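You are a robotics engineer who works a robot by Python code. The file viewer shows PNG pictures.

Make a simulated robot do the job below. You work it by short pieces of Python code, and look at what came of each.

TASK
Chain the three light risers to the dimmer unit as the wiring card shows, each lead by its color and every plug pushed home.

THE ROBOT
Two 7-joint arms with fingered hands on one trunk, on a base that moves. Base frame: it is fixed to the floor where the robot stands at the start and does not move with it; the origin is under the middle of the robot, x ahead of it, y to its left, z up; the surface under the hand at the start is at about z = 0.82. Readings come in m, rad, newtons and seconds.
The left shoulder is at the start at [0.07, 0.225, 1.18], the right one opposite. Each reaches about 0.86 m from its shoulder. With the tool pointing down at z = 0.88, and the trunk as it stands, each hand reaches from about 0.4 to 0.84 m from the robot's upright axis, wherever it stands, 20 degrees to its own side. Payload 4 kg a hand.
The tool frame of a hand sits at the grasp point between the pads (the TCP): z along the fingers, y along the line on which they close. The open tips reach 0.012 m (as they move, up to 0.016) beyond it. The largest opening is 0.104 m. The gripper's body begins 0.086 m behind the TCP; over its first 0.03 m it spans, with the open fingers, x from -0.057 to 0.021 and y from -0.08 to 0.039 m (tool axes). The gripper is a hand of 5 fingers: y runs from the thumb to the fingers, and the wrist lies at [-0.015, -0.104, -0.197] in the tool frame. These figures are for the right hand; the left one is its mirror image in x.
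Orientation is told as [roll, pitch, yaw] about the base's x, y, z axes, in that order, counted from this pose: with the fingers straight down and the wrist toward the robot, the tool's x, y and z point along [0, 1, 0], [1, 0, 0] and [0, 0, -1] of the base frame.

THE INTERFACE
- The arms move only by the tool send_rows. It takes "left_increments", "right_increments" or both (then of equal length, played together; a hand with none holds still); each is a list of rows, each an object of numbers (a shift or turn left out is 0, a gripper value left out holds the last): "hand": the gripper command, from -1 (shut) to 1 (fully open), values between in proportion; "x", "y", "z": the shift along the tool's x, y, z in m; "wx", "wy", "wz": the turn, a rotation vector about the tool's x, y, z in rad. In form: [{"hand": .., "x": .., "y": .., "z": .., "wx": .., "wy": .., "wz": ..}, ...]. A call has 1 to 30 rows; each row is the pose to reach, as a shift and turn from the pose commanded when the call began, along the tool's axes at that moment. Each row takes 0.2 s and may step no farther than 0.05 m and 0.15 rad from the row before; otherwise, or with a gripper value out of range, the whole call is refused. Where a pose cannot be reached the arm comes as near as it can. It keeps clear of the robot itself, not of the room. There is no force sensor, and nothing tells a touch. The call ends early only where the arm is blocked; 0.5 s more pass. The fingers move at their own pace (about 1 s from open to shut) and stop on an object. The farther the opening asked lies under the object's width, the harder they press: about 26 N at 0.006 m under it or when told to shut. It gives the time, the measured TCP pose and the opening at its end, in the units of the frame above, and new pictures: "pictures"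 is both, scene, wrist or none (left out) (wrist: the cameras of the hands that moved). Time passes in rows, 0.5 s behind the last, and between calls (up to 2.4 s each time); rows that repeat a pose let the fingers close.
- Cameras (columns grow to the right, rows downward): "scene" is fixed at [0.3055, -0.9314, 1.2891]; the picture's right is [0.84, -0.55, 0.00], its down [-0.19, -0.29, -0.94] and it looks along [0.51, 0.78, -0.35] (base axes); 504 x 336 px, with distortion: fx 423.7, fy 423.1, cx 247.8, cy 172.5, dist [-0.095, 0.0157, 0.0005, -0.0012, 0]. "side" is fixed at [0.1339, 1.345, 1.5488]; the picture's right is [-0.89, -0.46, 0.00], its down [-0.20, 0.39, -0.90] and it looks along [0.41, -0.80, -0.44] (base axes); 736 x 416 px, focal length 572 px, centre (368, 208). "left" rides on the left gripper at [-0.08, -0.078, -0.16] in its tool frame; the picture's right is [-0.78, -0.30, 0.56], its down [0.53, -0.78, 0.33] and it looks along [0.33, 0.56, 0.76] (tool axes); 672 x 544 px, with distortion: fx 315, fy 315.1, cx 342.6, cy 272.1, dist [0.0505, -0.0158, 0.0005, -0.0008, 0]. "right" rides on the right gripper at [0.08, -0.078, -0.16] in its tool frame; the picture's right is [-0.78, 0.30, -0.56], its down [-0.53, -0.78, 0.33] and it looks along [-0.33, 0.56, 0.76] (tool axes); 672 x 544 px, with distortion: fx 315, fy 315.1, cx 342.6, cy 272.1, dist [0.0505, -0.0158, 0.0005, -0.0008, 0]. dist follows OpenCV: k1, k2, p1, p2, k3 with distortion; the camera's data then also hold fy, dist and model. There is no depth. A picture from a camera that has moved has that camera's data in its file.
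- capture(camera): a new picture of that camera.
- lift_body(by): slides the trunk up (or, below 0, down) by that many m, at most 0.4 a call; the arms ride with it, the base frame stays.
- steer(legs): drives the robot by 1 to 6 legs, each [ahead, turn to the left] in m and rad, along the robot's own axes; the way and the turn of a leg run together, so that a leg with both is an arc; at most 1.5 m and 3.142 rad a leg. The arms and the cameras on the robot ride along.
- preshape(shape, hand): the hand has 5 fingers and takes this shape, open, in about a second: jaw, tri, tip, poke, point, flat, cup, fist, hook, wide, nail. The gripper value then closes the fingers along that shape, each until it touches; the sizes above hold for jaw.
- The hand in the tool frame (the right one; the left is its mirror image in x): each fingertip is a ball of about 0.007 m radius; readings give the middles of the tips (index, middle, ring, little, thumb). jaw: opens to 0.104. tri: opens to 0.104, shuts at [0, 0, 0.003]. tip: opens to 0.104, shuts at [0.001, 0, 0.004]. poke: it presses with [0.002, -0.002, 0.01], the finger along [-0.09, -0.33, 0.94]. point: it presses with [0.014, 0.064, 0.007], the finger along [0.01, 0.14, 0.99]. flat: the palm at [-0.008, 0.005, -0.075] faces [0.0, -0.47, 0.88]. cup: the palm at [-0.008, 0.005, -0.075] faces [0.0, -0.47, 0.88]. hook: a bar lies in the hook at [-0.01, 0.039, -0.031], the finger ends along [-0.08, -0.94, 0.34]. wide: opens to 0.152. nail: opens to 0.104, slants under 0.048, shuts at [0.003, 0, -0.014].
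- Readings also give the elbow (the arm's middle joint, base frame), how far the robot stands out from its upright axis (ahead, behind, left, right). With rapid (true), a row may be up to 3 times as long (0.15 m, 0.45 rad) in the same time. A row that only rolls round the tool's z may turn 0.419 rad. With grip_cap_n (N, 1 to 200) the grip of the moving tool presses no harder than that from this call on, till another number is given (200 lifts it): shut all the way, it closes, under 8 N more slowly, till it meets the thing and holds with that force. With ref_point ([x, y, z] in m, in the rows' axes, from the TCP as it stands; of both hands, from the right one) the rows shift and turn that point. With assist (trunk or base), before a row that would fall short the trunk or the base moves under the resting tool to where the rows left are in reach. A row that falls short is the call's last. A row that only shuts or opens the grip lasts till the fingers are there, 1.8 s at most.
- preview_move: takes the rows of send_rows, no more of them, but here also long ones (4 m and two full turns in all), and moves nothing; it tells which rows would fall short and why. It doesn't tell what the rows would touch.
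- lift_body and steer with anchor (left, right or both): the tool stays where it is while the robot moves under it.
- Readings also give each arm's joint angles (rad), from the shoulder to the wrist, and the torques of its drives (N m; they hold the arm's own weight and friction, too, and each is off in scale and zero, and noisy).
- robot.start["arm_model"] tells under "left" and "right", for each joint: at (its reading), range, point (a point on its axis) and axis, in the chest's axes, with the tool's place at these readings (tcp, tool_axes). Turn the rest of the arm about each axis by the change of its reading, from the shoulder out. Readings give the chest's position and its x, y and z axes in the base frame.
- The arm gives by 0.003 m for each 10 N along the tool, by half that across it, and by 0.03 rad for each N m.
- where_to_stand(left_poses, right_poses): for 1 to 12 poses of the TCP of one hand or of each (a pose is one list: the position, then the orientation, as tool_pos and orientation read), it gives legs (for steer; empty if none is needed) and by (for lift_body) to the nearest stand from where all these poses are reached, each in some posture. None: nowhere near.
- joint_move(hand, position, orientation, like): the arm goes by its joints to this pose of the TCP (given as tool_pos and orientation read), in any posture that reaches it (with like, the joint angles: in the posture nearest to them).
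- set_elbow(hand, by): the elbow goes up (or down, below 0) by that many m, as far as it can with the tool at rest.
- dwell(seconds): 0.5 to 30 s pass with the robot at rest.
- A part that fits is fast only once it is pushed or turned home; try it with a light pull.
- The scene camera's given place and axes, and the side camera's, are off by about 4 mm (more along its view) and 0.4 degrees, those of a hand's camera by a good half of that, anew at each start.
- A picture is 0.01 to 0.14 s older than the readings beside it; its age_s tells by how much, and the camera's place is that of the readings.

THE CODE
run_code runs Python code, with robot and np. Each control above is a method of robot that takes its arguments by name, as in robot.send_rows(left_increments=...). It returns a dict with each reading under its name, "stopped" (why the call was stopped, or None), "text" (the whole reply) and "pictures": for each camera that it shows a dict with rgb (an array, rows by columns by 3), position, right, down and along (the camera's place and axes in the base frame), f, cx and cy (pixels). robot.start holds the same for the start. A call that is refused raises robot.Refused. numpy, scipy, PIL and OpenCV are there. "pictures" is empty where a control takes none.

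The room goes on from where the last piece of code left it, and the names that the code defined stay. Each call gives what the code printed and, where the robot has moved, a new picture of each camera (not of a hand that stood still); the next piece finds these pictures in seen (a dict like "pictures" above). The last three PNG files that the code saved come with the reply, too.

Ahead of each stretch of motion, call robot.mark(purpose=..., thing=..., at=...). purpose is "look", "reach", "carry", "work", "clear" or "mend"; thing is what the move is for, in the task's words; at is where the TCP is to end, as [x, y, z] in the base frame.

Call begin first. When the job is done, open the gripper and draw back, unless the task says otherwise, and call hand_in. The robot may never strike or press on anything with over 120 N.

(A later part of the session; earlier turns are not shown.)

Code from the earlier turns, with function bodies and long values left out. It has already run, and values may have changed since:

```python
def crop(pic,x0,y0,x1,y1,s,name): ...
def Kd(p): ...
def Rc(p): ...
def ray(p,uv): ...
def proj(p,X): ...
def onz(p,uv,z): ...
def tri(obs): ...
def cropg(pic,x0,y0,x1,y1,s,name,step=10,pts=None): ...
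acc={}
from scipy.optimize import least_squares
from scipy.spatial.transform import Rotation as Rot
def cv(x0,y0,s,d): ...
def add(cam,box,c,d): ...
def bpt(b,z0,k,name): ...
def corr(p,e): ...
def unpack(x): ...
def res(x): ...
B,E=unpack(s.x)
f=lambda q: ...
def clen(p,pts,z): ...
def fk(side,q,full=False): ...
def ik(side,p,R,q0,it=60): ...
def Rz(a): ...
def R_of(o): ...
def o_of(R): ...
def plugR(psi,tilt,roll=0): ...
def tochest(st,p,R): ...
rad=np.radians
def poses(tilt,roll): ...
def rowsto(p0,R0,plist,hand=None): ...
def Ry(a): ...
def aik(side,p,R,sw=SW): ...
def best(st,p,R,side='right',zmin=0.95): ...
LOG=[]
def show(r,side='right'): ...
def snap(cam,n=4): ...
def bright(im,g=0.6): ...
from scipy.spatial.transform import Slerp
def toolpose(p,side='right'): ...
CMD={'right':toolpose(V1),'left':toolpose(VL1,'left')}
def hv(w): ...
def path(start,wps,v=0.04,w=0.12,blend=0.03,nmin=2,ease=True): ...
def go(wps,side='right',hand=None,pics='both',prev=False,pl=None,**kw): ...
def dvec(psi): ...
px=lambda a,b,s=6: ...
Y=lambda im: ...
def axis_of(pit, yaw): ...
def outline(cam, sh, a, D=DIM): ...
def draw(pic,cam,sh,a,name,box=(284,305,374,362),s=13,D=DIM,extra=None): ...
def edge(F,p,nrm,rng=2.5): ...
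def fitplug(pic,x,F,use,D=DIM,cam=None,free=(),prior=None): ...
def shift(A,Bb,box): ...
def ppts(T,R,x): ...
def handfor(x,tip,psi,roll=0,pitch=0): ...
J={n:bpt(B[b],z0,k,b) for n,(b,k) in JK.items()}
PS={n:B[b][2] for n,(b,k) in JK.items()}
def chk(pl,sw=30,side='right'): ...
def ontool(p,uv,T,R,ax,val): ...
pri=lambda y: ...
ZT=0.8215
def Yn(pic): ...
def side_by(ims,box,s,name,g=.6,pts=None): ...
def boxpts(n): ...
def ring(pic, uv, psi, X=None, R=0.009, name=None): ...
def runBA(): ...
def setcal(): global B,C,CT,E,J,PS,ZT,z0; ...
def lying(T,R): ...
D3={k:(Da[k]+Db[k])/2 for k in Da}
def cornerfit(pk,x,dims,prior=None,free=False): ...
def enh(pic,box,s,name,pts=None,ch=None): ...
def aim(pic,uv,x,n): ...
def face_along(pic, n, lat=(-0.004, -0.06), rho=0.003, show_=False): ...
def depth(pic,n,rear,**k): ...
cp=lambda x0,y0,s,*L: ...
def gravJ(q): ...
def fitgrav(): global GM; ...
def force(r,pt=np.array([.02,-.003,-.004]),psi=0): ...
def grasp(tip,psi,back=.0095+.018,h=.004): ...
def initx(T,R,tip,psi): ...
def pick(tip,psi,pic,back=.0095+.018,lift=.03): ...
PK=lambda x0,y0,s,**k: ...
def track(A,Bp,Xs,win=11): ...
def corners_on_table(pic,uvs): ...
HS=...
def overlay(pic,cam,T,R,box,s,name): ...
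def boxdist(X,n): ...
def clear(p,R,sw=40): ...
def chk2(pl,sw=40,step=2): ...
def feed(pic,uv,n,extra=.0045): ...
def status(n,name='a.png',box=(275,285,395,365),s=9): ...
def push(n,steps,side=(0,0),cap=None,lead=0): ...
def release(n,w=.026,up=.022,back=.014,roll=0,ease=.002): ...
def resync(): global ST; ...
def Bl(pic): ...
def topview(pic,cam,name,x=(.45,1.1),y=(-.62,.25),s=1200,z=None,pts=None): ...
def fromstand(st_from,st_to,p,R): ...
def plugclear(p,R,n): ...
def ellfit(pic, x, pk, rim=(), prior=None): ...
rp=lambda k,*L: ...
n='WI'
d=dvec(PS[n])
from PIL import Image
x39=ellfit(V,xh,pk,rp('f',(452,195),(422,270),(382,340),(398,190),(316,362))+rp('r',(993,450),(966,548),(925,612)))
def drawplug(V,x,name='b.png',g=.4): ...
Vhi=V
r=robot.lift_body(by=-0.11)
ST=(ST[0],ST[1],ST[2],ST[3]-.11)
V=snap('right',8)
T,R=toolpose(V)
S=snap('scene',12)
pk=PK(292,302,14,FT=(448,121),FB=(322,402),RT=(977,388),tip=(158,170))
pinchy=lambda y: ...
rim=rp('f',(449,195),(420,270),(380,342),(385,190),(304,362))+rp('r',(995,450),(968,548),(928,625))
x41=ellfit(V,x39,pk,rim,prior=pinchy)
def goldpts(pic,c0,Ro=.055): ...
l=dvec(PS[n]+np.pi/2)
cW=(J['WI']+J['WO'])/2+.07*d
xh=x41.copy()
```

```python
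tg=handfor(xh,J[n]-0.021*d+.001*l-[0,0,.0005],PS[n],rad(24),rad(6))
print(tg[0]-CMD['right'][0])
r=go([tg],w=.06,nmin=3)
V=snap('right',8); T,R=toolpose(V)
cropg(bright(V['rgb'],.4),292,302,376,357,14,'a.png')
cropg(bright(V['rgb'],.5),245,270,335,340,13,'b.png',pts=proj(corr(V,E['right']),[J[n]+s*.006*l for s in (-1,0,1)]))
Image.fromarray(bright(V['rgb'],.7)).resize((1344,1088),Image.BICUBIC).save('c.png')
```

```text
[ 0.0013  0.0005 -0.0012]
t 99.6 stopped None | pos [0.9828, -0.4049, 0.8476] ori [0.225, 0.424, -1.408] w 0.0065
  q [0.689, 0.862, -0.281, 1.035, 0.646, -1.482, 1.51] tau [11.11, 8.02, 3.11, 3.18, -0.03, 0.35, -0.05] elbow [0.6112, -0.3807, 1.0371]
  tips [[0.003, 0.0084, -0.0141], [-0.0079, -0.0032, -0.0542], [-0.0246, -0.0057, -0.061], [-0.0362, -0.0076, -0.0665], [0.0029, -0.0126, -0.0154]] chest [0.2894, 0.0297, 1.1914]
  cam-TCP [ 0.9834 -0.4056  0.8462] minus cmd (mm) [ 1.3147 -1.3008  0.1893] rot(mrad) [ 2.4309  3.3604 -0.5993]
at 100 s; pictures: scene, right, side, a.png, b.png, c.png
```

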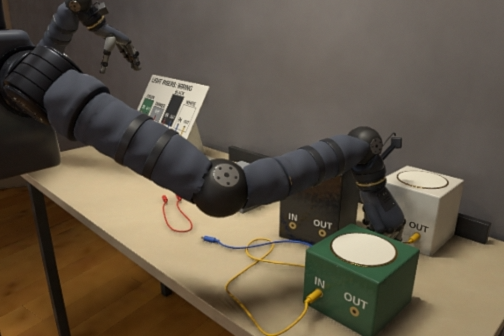

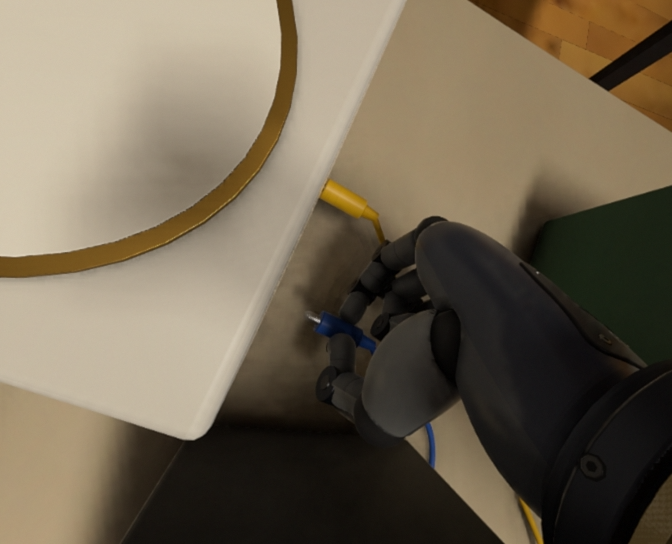

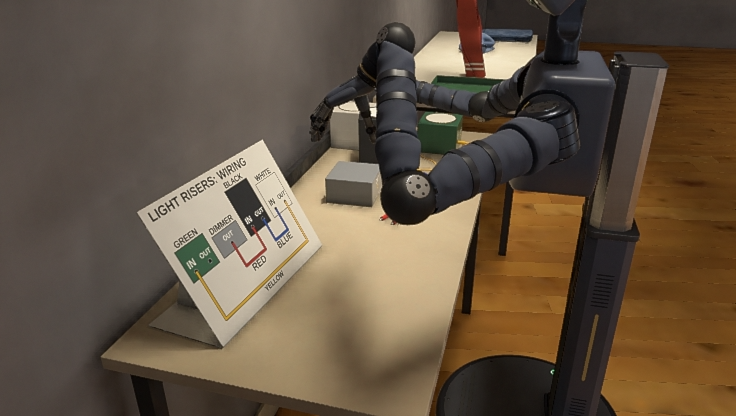

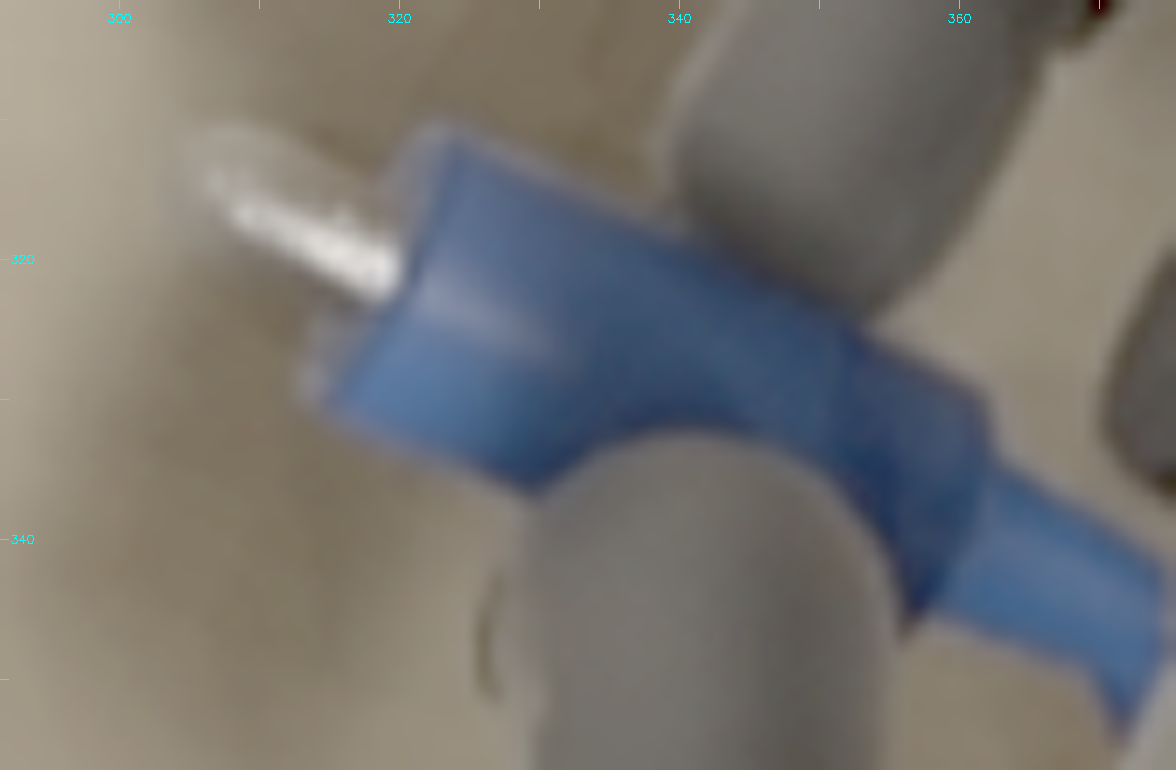

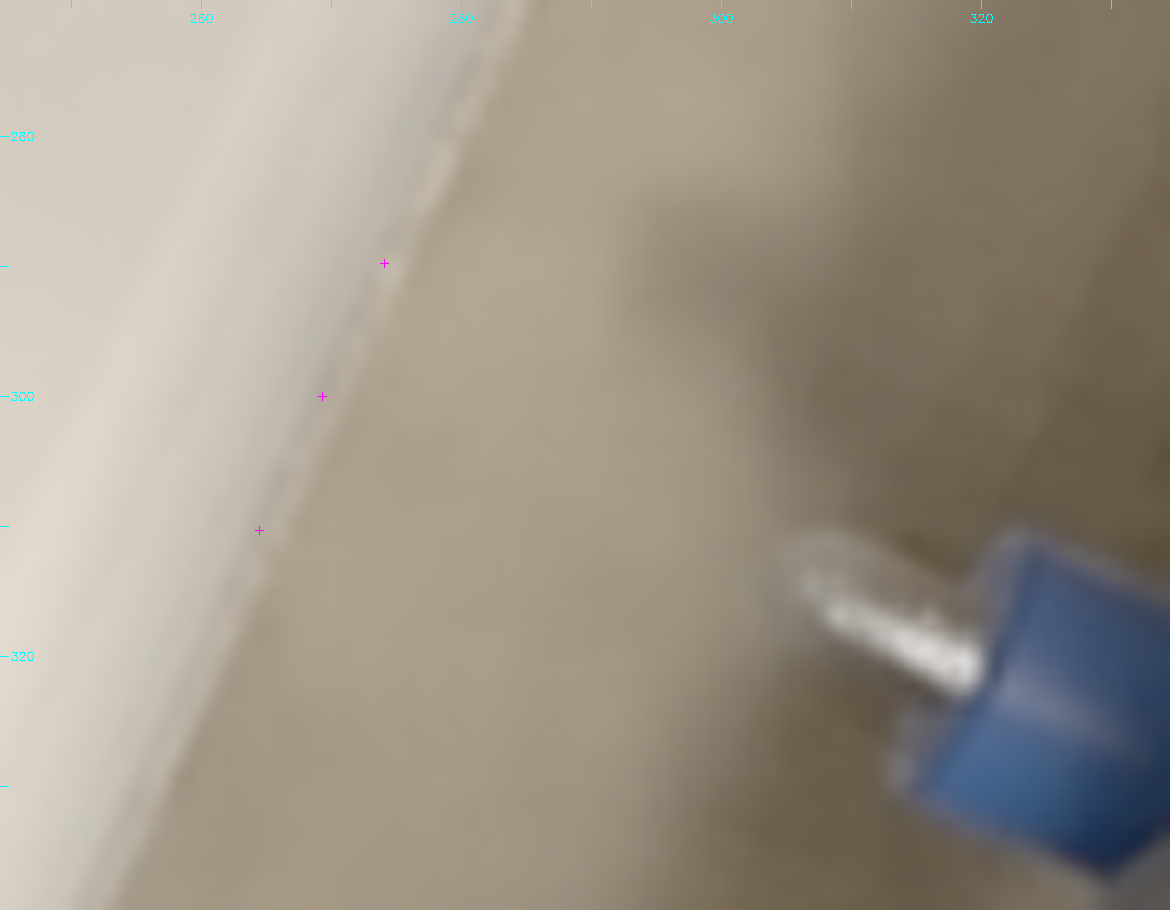

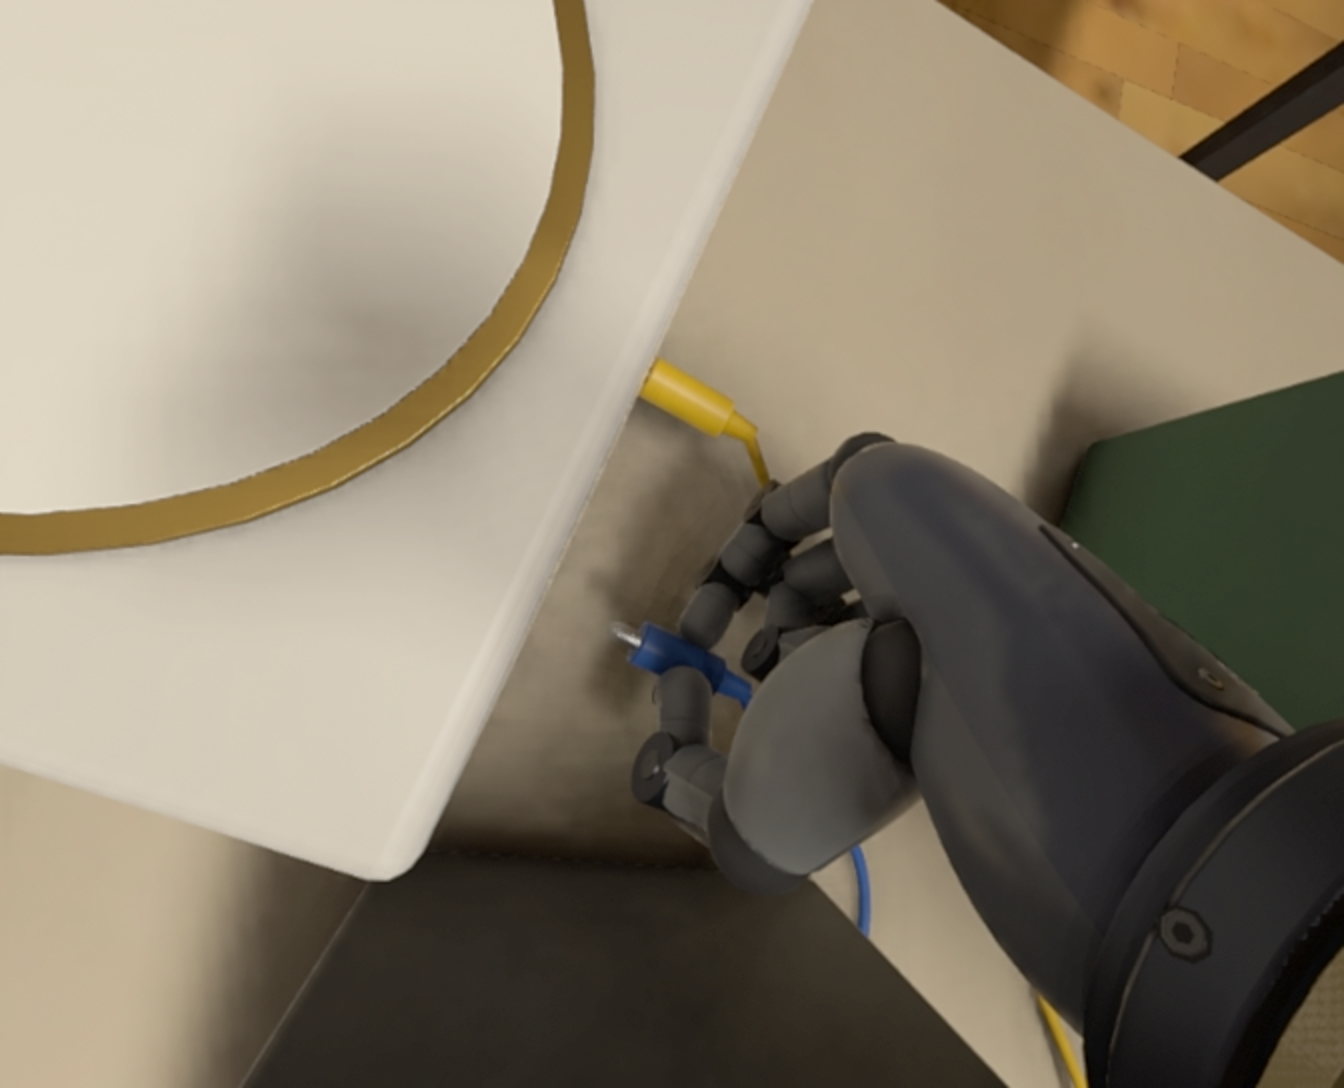

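```python
cam=corr(V,E['right']); print('cam rel WI',(Rz(PS[n]).T@(cam['position']-J[n])*1000).round(1))
g=goldpts(V,cW); print(len(g))
for z in (cW[2]-.002,cW[2]-.001,cW[2]):
    for j in (0,1):
        P=np.array([onz(cam,u,z) for u in g[:,j]])[:,:2]
        s=least_squares(lambda y:np.linalg.norm(P-y[:2],axis=1)-y[2],[cW[0],cW[1],.055],loss='soft_l1',f_scale=.0003)
        print('  z',round(z,4),j,(Rz(PS[n]).T@(np.r_[s.x[:2],z]-cW)*1000).round(2),(s.x[2]*1000).round(2),(np.std(s.fun)*1000).round(2))
# yellow plug edges
FY=Y(V['rgb'].astype(float)); c=J['WO']+.002*l-.001*d; res=[]
for k in (.005,.009,.013,.017,.021):
    us=[]
    for s_ in (-1,1):
        u=proj(cam,c-k*d+s_*.0064*l); nn=u-proj(cam,c-k*d); nn/=np.linalg.norm(nn); q,gg=edge(FY,u,nn,3); us.append(q)
    dirs=[onz(cam,q,J[n][2])-cam['position'] for q in us]; dirs=[v/np.linalg.norm(v) for v in dirs]
    m=dirs[0]+dirs[1]; m/=np.linalg.norm(m); half=np.arccos(dirs[0]@dirs[1])/2
    P=cam['position']+m*(J[n][2]-cam['position'][2])/m[2]
    print(k,(Rz(PS[n]).T@(P-J['WO'])*1000).round(2),'radius',round(np.linalg.norm(P-cam['position'])*np.sin(half)*1000,2))
print('WO-WI',Rz(PS[n]).T@(J['WO']-J['WI']))
T,R=toolpose(V); tip=T+R@(xh[:3]+axis_of(*xh[3:5])*D3['Lt']); print('tip-J',(Rz(PS[n]).T@(tip-J[n])*1000).round(1))
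print(E)
cropg(bright(V['rgb'],.7),305,165,395,235,13,'b.png',pts=proj(cam,[J['WO']-k*d+s*.0064*l for k in (0,.013,.026) for s in (-1,0,1)]))
```

```text
cam rel WI [ -1.4  -0.9 175.5]
26
  z 0.9578 0 [ 1.04 -1.84 -2.  ] 57.29 0.12
  z 0.9578 1 [ 2.57 -2.58 -2.  ] 54.62 0.06
  z 0.9588 0 [ 0.1  -1.38 -1.  ] 56.55 0.12
  z 0.9588 1 [ 1.61 -2.11 -1.  ] 53.91 0.06
  z 0.9598 0 [-0.84 -0.91  0.  ] 55.8 0.12
  z 0.9598 1 [ 0.65 -1.63  0.  ] 53.21 0.06
0.005 [-6.   0.5  0. ] radius 6.01
0.009 [-10.     0.55   0.  ] radius 6.0
0.013 [-14.     0.57   0.  ] radius 5.95
0.017 [-18.     0.65   0.  ] radius 5.93
0.021 [-22.     0.76   0.  ] radius 5.92
WO-WI [-0.     -0.0703  0.    ]
tip-J [-19.9  -0.6  -0.4]
{'scene': array([ 0.0011, -0.0029, -0.0012, -0.0019,  0.0018, -0.001 ]), 'side': array([ 0.0001,  0.0002, -0.0021,  0.0065, -0.002 , -0.0055]), 'right': array([-0.0005, -0.0017,  0.0019, -0.0006,  0.0003, -0.0028]), 'left': array([ 0.    , -0.0011,  0.002 , -0.    ,  0.0004,  0.0004])}
at 100 s; pictures: b.png
```

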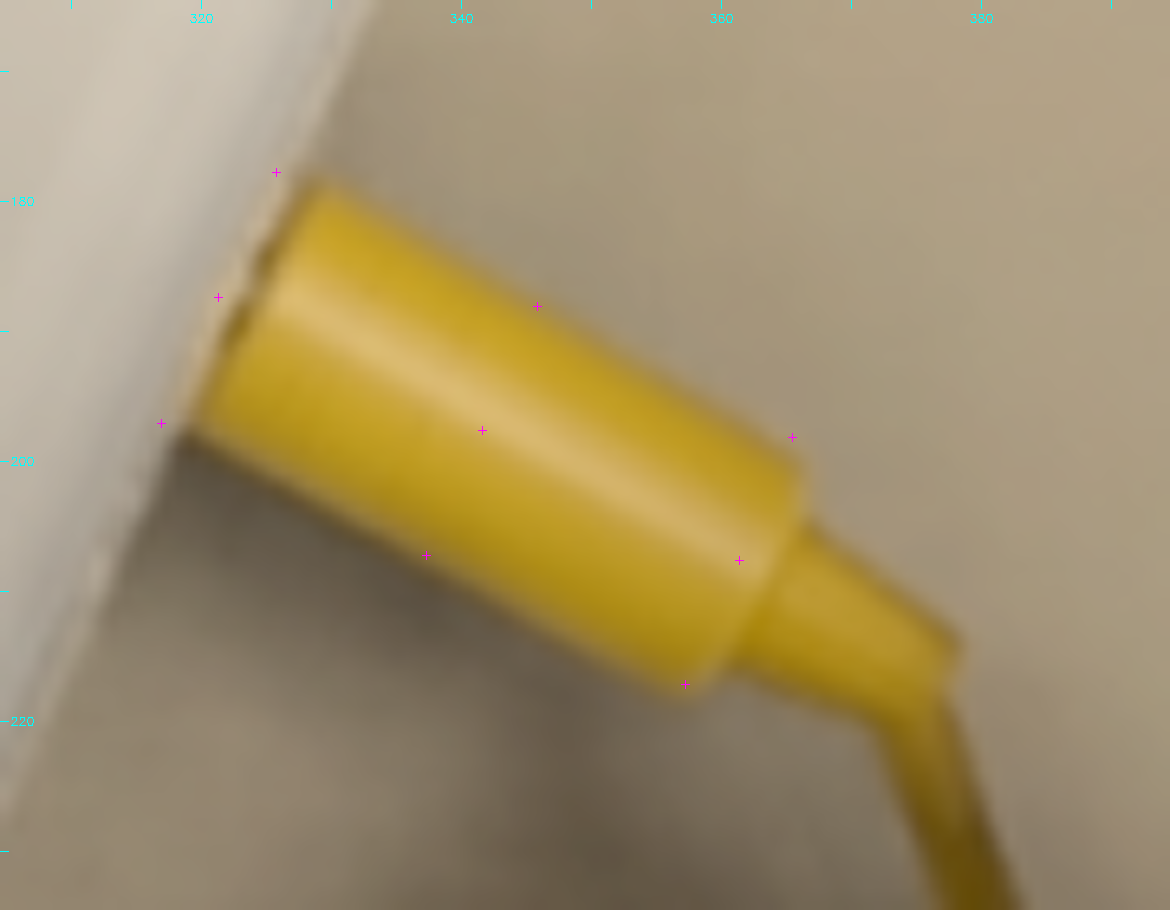

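```python
def feed2(e,n,dR=np.eye(3),extra=.0045):
    d=dvec(PS[n]); p,R=CMD['right']; tt=xh[:3]+axis_of(*xh[3:5])*D3['Lt']; t0=p+R@tt
    t1=t0+Rz(PS[n])@np.array([-e[0]-.004,-e[1],-e[2]]); R1=dR@R; Rm=Slerp([0,1],Rot.from_matrix([R,R1]))(.55).as_matrix()
    pl=[((t0+t1)/2-Rm@tt,Rm),(t1-R1@tt,R1)]+[(t1+(.004+extra)*k*d-R1@tt,R1) for k in (.38,.7,1)]
    r=go(None,pl=pl); print('force',force(r,psi=PS[n])); return r
a=Rz(PS[n]).T@R@axis_of(*xh[3:5]); print(np.degrees(a[1:]))
robot.mark(purpose='work',thing='push blue plug into white IN',at=[float(v) for v in CMD['right'][0]+.029*d])
r=feed2(np.array([-.0191,-.0008,-.0001]),n,dR=Rot.from_rotvec(l*rad(2)).as_matrix())
V=status(n); Image.fromarray(bright(V['rgb'],.7)).resize((1344,1088),Image.BICUBIC).save('c.png')
```

```text
[-2.4865  5.3035]
t 101.0 stopped None | pos [1.0056, -0.4007, 0.8468] ori [0.191, 0.421, -1.423] w 0.0068
  q [0.841, 0.789, -0.344, 0.846, 0.581, -1.464, 1.447] tau [13.31, 6.42, 2.25, 4.37, -0.08, 0.72, 0.12] elbow [0.6438, -0.3563, 1.0492]
  tips [[0.003, 0.0084, -0.0141], [-0.0079, -0.0032, -0.0542], [-0.0246, -0.0057, -0.061], [-0.0362, -0.0076, -0.0665], [0.0015, -0.0128, -0.0147]] chest [0.2891, 0.0297, 1.1914]
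  cam-TCP [ 1.0066 -0.4014  0.846 ] minus cmd (mm) [ 1.9979 -2.4451 -0.9477] rot(mrad) [-0.7098 -2.6087 -1.5103]
force (array([ 2.2, -0.2,  0.5]), array([-0.08,  0.31, -0.22,  0.07,  0.06, -0.01,  0.04]))
tip (no slip) - jack [ 4.  -1.  -1.3]
at 101 s; pictures: scene, right, side, a.png, c.png
```

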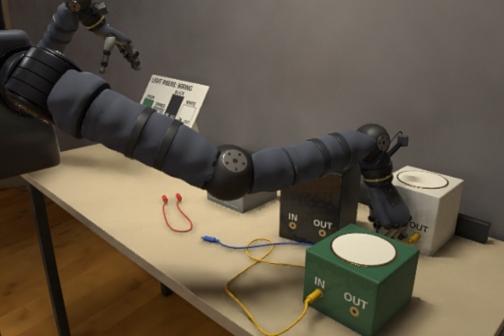

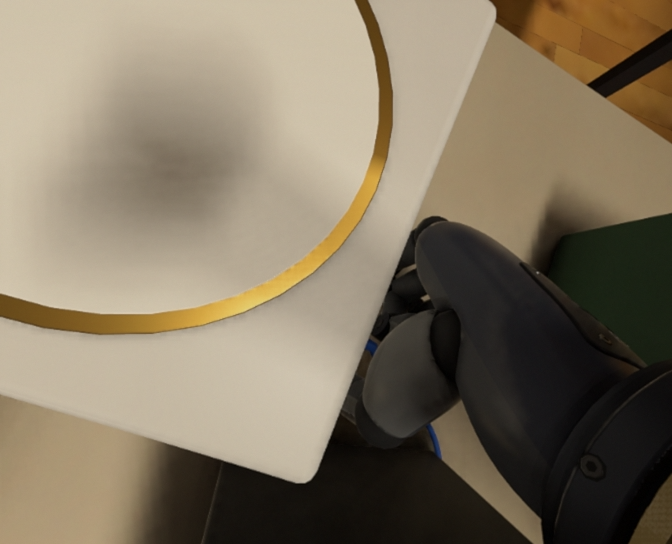

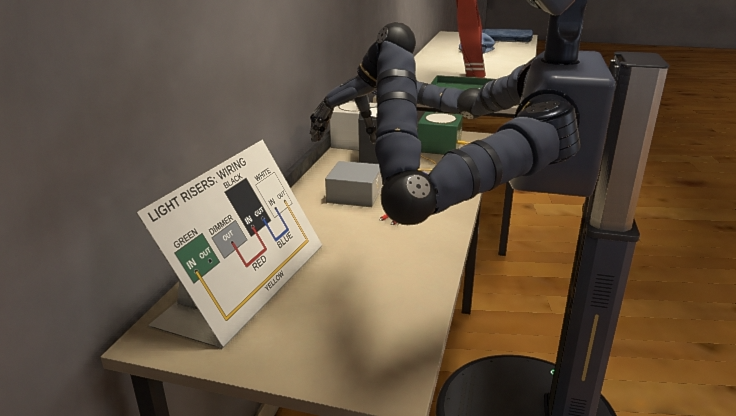

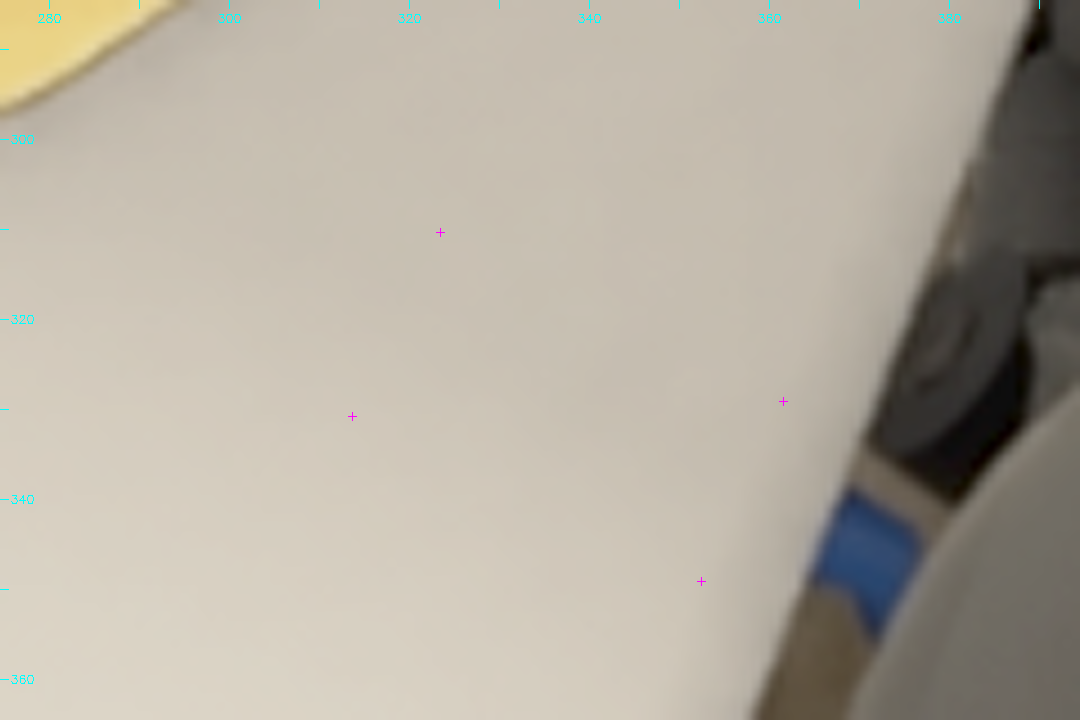

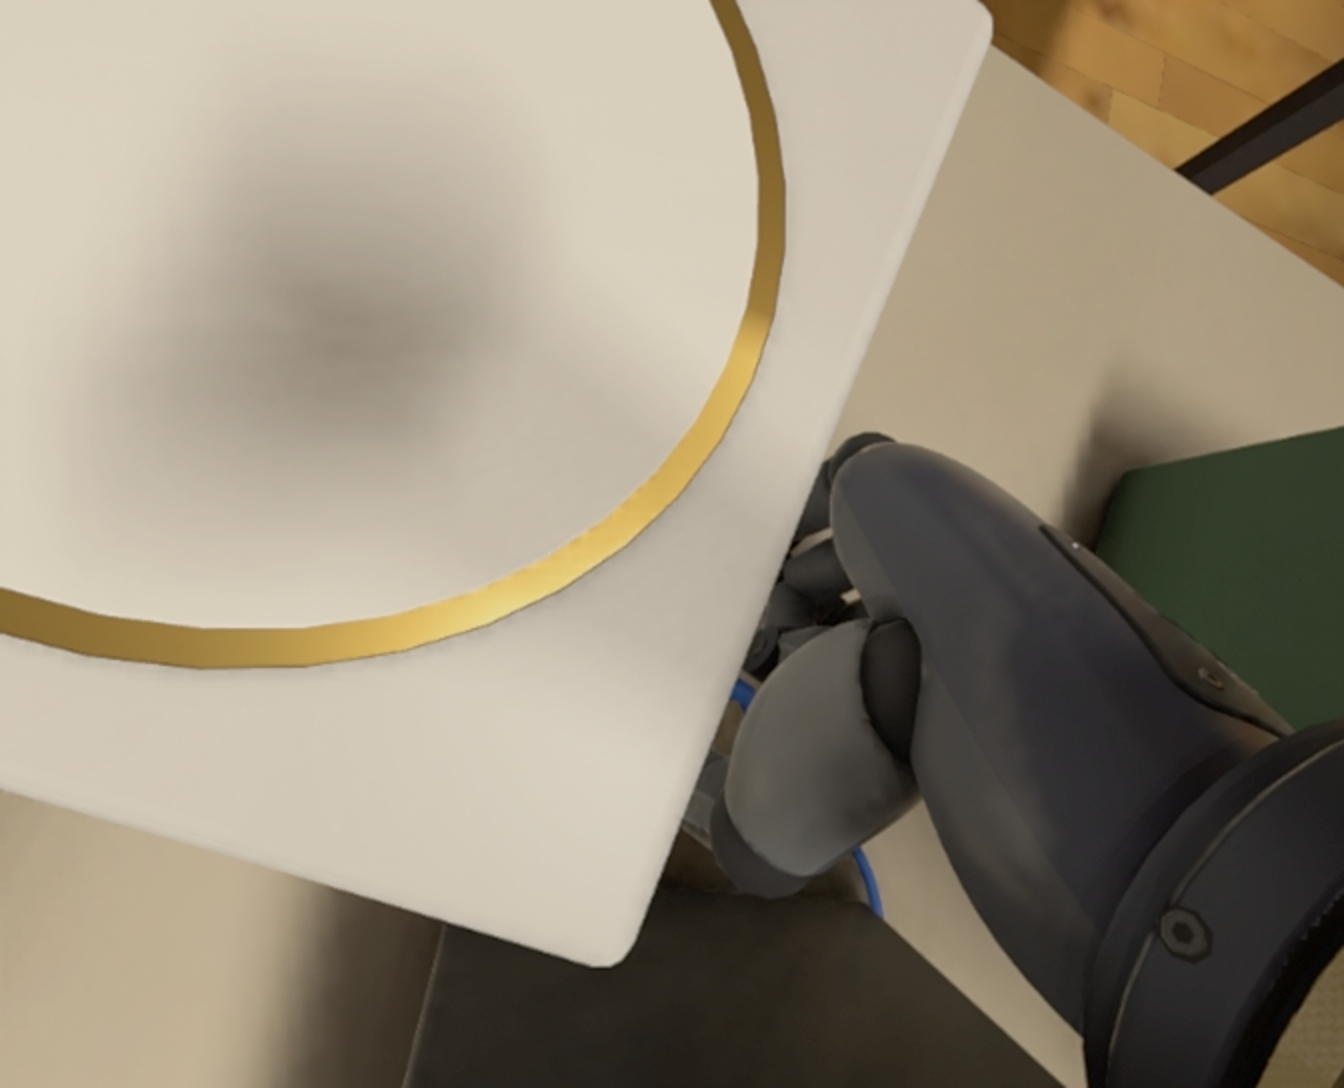

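```python
def ringoff(V,Ro=.056):
    cam=corr(V,E['right']); g=goldpts(V,cW)
    def rs(y):
        P=np.array([onz(cam,u,y[2]) for u in g[:,0]])[:,:2]; return (np.linalg.norm(P-y[:2],axis=1)-Ro)*1000
    s=least_squares(rs,cW,x_scale=.001,loss='soft_l1',f_scale=.3); off=s.x-cW
    T,R=toolpose(V); tip=T+R@(xh[:3]+axis_of(*xh[3:5])*D3['Lt'])
    print(len(g),'ring off',(Rz(PS[n]).T@off*1000).round(2),'tip rel ring-jack',(Rz(PS[n]).T@(tip-J[n]-off)*1000).round(2))
ringoff(V); ringoff(Vhi)
print(LOG[-2][2]['pictures'].keys()); ringoff(LOG[-2][2]['pictures']['right'])
cropg(bright(V['rgb'],.4),340,320,390,365,20,'a.png')
cropg(bright(LOG[-2][2]['pictures']['right']['rgb'],.4),340,320,390,365,20,'b.png')
```

```text
34 ring off [-0.14 -0.46  0.85] tip rel ring-jack [ 4.18 -0.56 -2.13]
90 ring off [ 0.32  0.82 -0.79] tip rel ring-jack [-19.5   -1.55 107.89]
dict_keys(['scene', 'right'])
26 ring off [-0.59 -1.02 -0.26] tip rel ring-jack [-19.35   0.43  -0.13]
at 101 s; pictures: a.png, b.png
```

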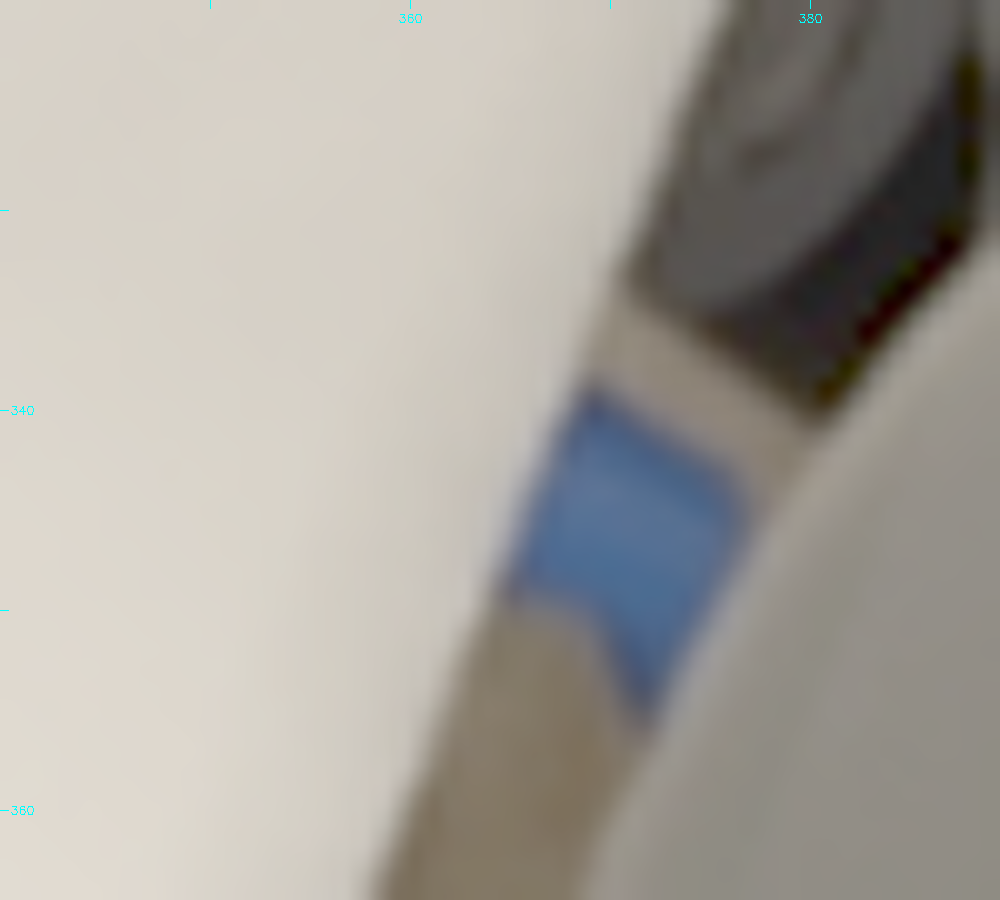

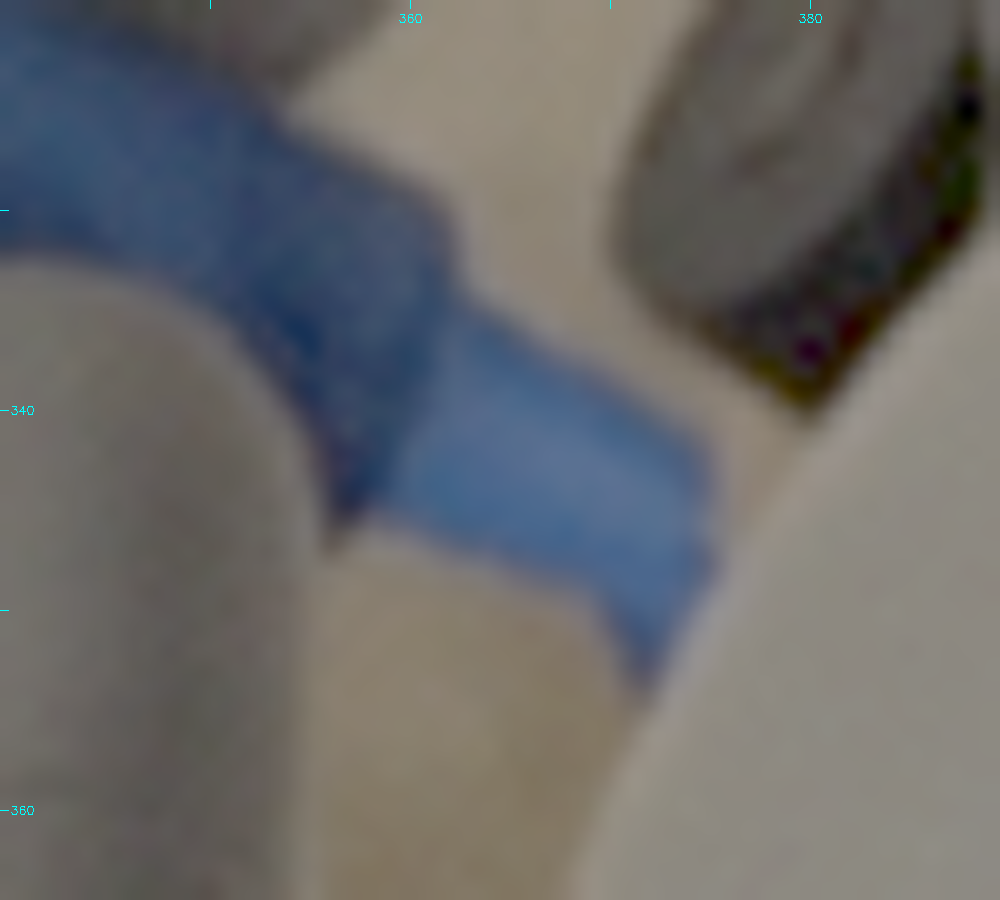

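```python
r=push(n,(.001,.003,.005),cap=14,lead=1); V=snap('right',5); ringoff(V)
cropg(bright(V['rgb'],.4),340,320,390,365,20,'a.png')
```

```text
t 102.1 stopped None | pos [1.0084, -0.401, 0.8476] ori [0.19, 0.419, -1.422] w 0.0056
  q [0.86, 0.78, -0.349, 0.82, 0.572, -1.459, 1.44] tau [15.34, 5.08, 2.45, 4.61, -0.02, 1.46, 0.16] elbow [0.6489, -0.3496, 1.0494]
  tips [[0.0025, 0.0089, -0.0128], [-0.0084, -0.0017, -0.0581], [-0.0244, -0.0045, -0.0651], [-0.0374, -0.0054, -0.07], [0.0012, -0.0124, -0.0147]] chest [0.2871, 0.0309, 1.1917]
  cam-TCP [ 1.0086 -0.4005  0.8457] minus cmd (mm) [-0.9189 -2.5087 -1.3347] rot(mrad) [-1.9501 -0.4643 -2.8028]
force (array([ 5.7, -0.6,  0.5]), array([ 0.64, -0.18, -0.19, -0.4 , -0.02,  0.01, -0.03]))
34 ring off [-0.55 -0.18 -0.17] tip rel ring-jack [ 7.   -0.43 -1.56]
at 102 s; pictures: scene, side, a.png
```

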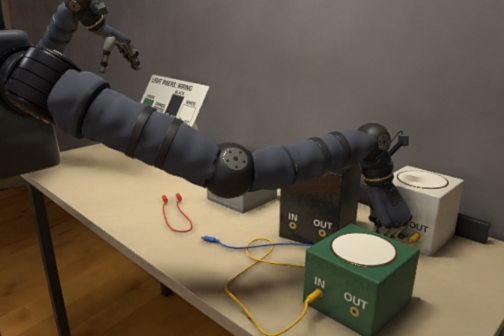

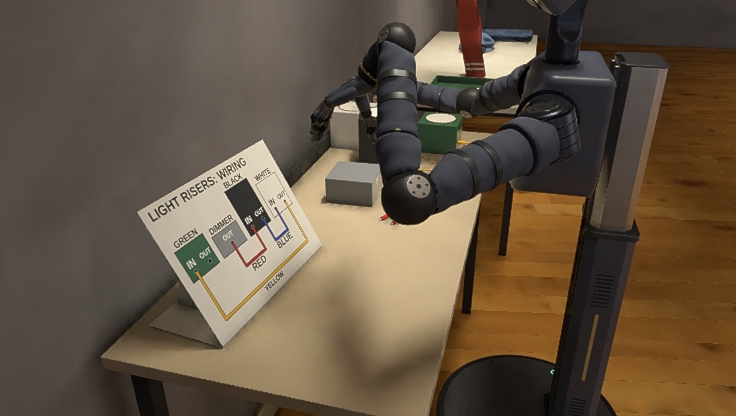

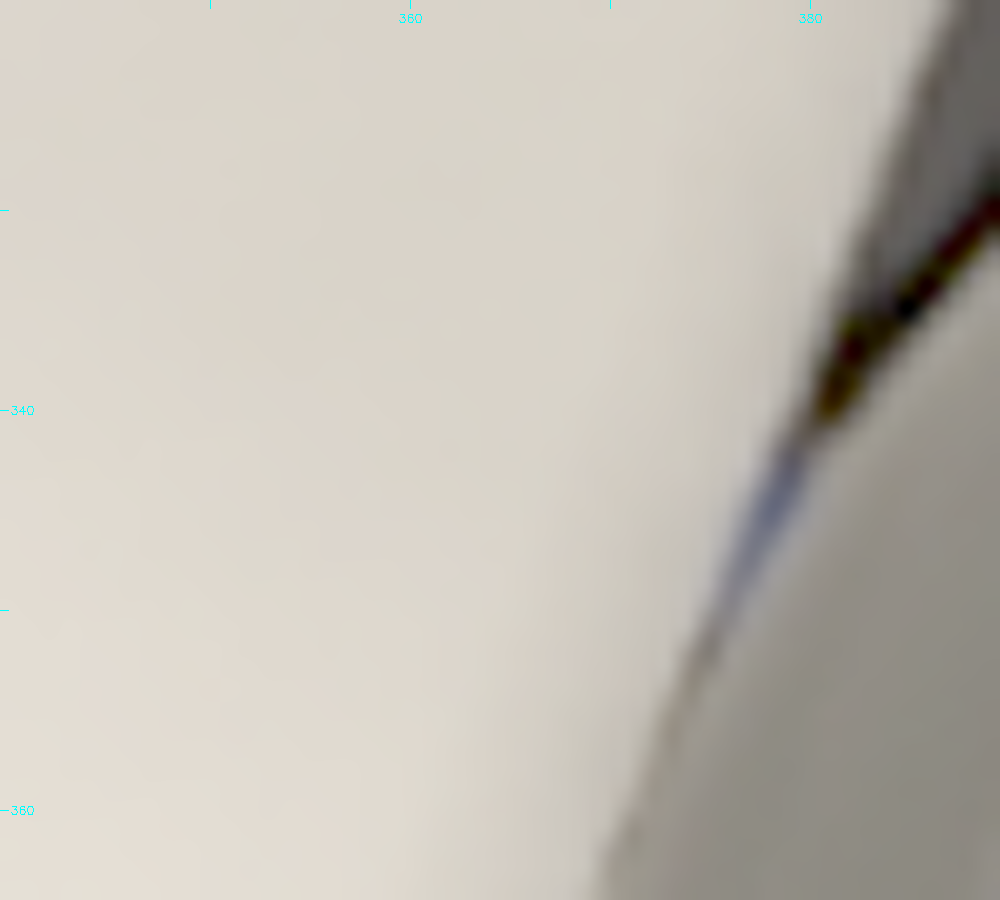

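```python
r=push(n,(.002,.004,.006,.008),cap=200,lead=1); V=snap('right',5); ringoff(V)
S=snap('scene',12); cropg(bright(S['rgb'],.6),340,150,470,260,9,'c.png')
print(shift(acc['scene'],S,(420,165,465,250)))
```

```text
t 103.6 stopped None | pos [1.012, -0.3992, 0.8481] ori [0.186, 0.42, -1.425] w 0.0042
  q [0.892, 0.763, -0.36, 0.773, 0.559, -1.447, 1.428] tau [17.28, 3.32, 2.55, 5.51, 0.29, 2.54, 0.43] elbow [0.6529, -0.3476, 1.0548]
  tips [[0.0045, 0.008, -0.0129], [-0.0076, -0.002, -0.0594], [-0.0244, -0.0045, -0.0651], [-0.0374, -0.0054, -0.07], [0.0005, -0.0123, -0.015]] chest [0.2865, 0.0304, 1.192]
  cam-TCP [ 1.0143 -0.4004  0.8464] minus cmd (mm) [-3.0525 -3.9718 -0.5866] rot(mrad) [-2.1482  0.5002 -4.0685]
force (array([11.6, -1.2, -0.4]), array([ 0.81, -0.24, -0.22, -0.54,  0.03, -0.05,  0.06]))
33 ring off [ 0.76 -0.52  0.17] tip rel ring-jack [11.05 -0.99 -1.16]
[ 0.3569 -0.0623]
at 104 s; pictures: scene, right, side, c.png
```

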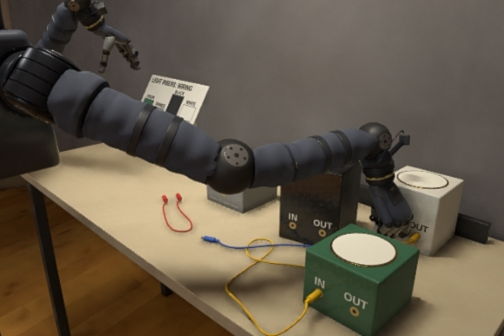

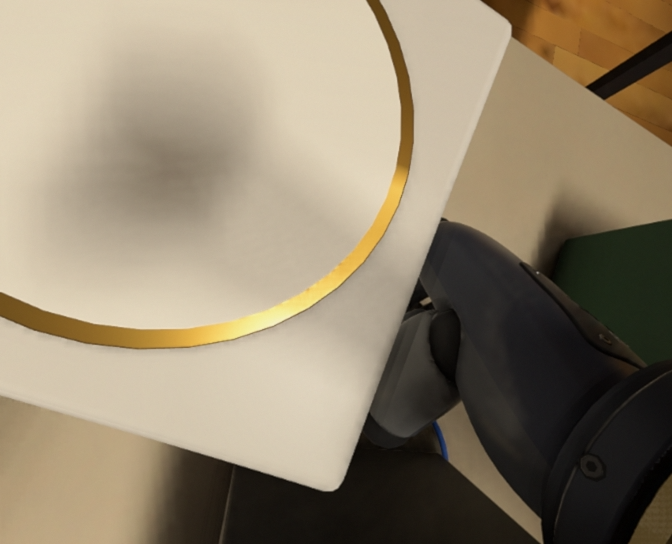

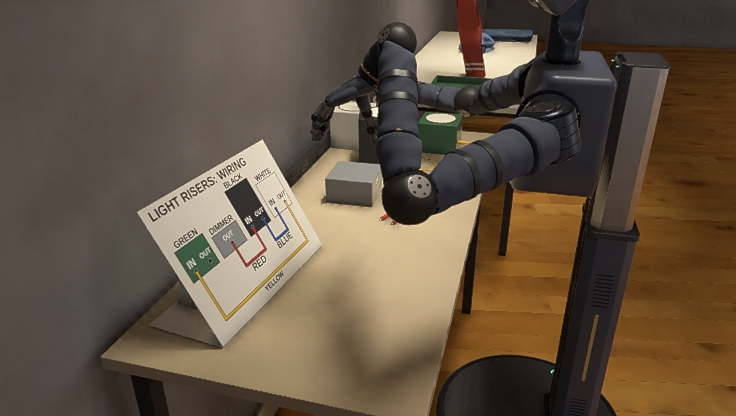

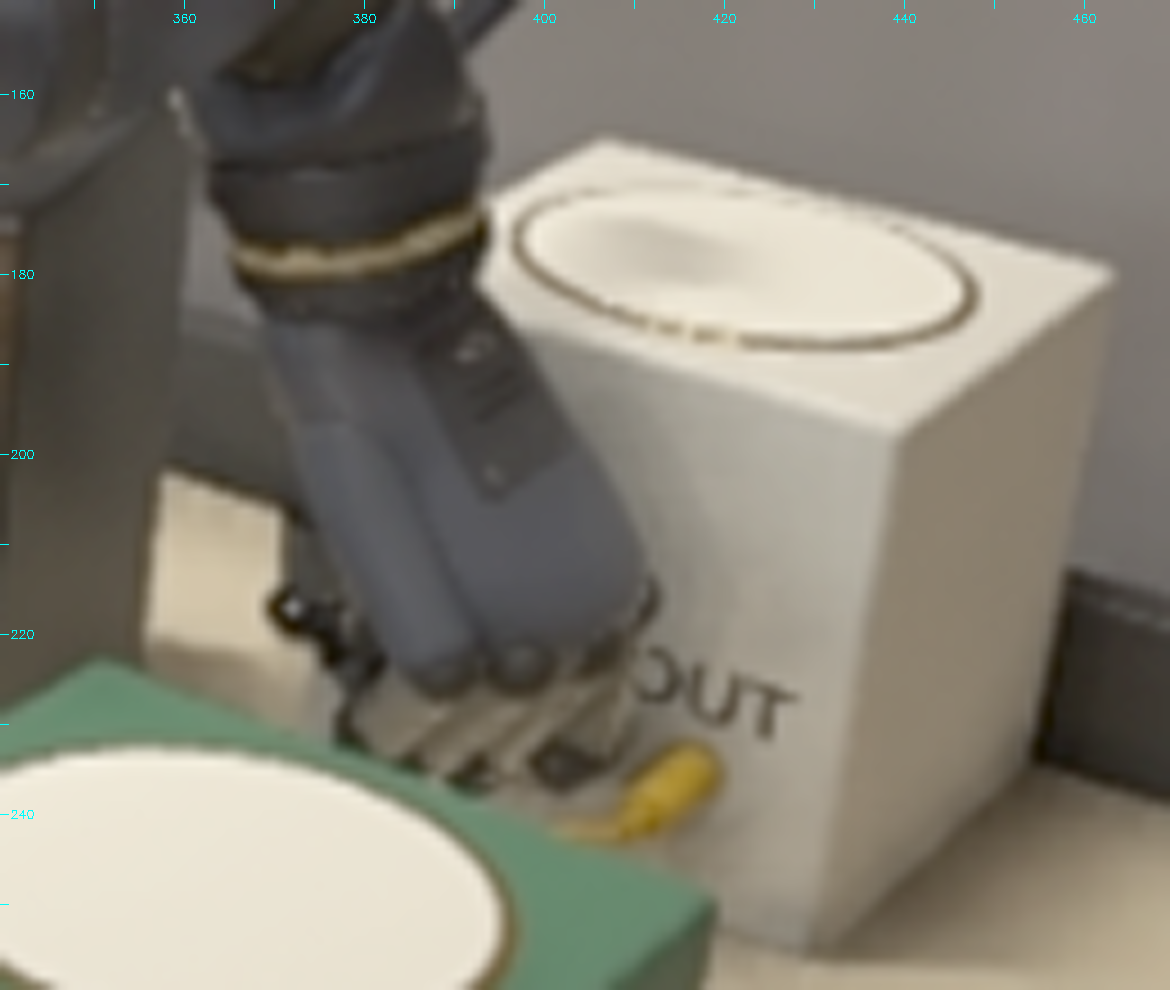

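```python
S0=S
r=push(n,(.0012,.0025)); V=snap('right',5); ringoff(V)
S=snap('scene',12); print(shift(S0,S,(420,165,465,250)))
```

```text
t 104.4 stopped None | pos [1.0157, -0.3986, 0.8486] ori [0.191, 0.416, -1.423] w 0.0039
  q [0.911, 0.754, -0.365, 0.747, 0.553, -1.438, 1.421] tau [16.81, 3.13, 2.4, 5.46, 0.2, 2.41, 0.52] elbow [0.6571, -0.3434, 1.0553]
  tips [[0.0045, 0.008, -0.0129], [-0.0076, -0.002, -0.0594], [-0.0244, -0.0045, -0.0651], [-0.0374, -0.0054, -0.07], [0.0015, -0.012, -0.0147]] chest [0.2861, 0.0307, 1.192]
  cam-TCP [ 1.0158 -0.3992  0.8472] minus cmd (mm) [-4.0156 -3.3588  0.1834] rot(mrad) [-3.8531 -0.4312 -2.6449]
force (array([11.4, -1.7, -1.1]), array([ 0.65, -0.41, -0.16, -0.33,  0.03, -0.12,  0.15]))
31 ring off [-0.98  0.14  0.23] tip rel ring-jack [14.47 -0.86 -0.44]
[0.0152 0.0013]
at 104 s; pictures: scene, right, side
```

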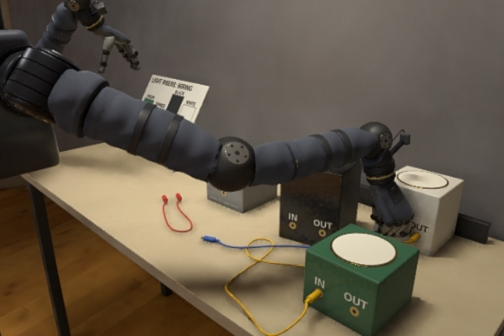

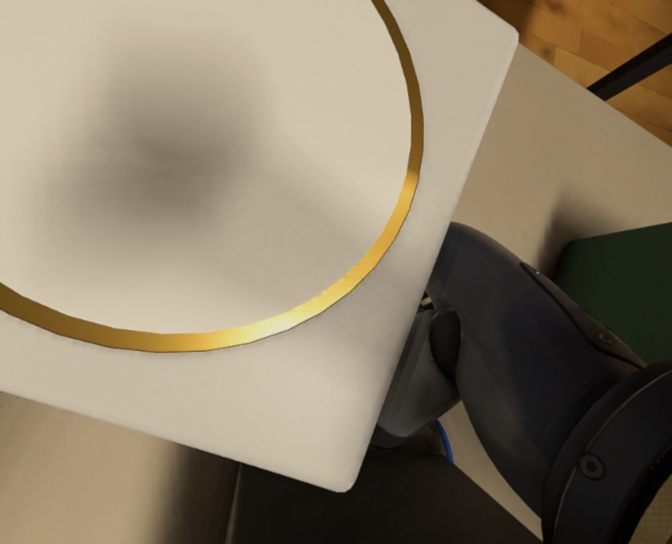

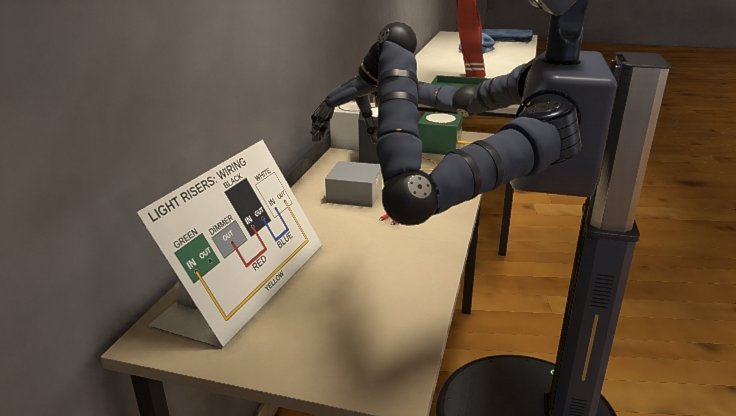

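```python
r=push(n,(.0012,.0025)); V=snap('right',5); ringoff(V)
S=snap('scene',12); print(shift(S0,S,(420,165,465,250)))
cropg(bright(S['rgb'],.6),350,190,440,260,13,'c.png')
```

```text
t 105.1 stopped None | pos [1.0167, -0.3993, 0.8486] ori [0.189, 0.416, -1.423] w 0.0039
  q [0.92, 0.749, -0.368, 0.73, 0.548, -1.433, 1.415] tau [16.81, 3.06, 2.5, 5.73, 0.24, 3.03, 0.67] elbow [0.66, -0.3394, 1.0593]
  tips [[0.0045, 0.008, -0.0129], [-0.0076, -0.002, -0.0594], [-0.0244, -0.0045, -0.0651], [-0.0374, -0.0054, -0.07], [-0.0003, -0.0116, -0.0152]] chest [0.286, 0.0296, 1.1922]
  cam-TCP [ 1.0175 -0.3998  0.8478] minus cmd (mm) [-4.7453 -4.3679  0.8396] rot(mrad) [-2.6759 -1.1265 -3.9906]
force (array([14.7, -3. , -2.5]), array([ 0.27, -0.03, -0.06, -0.22,  0.1 , -0.12,  0.17]))
33 ring off [-0.06 -0.67  0.66] tip rel ring-jack [15.13 -0.94 -0.2 ]
[ 0.0657 -0.0022]
at 105 s; pictures: scene, side, c.png
```

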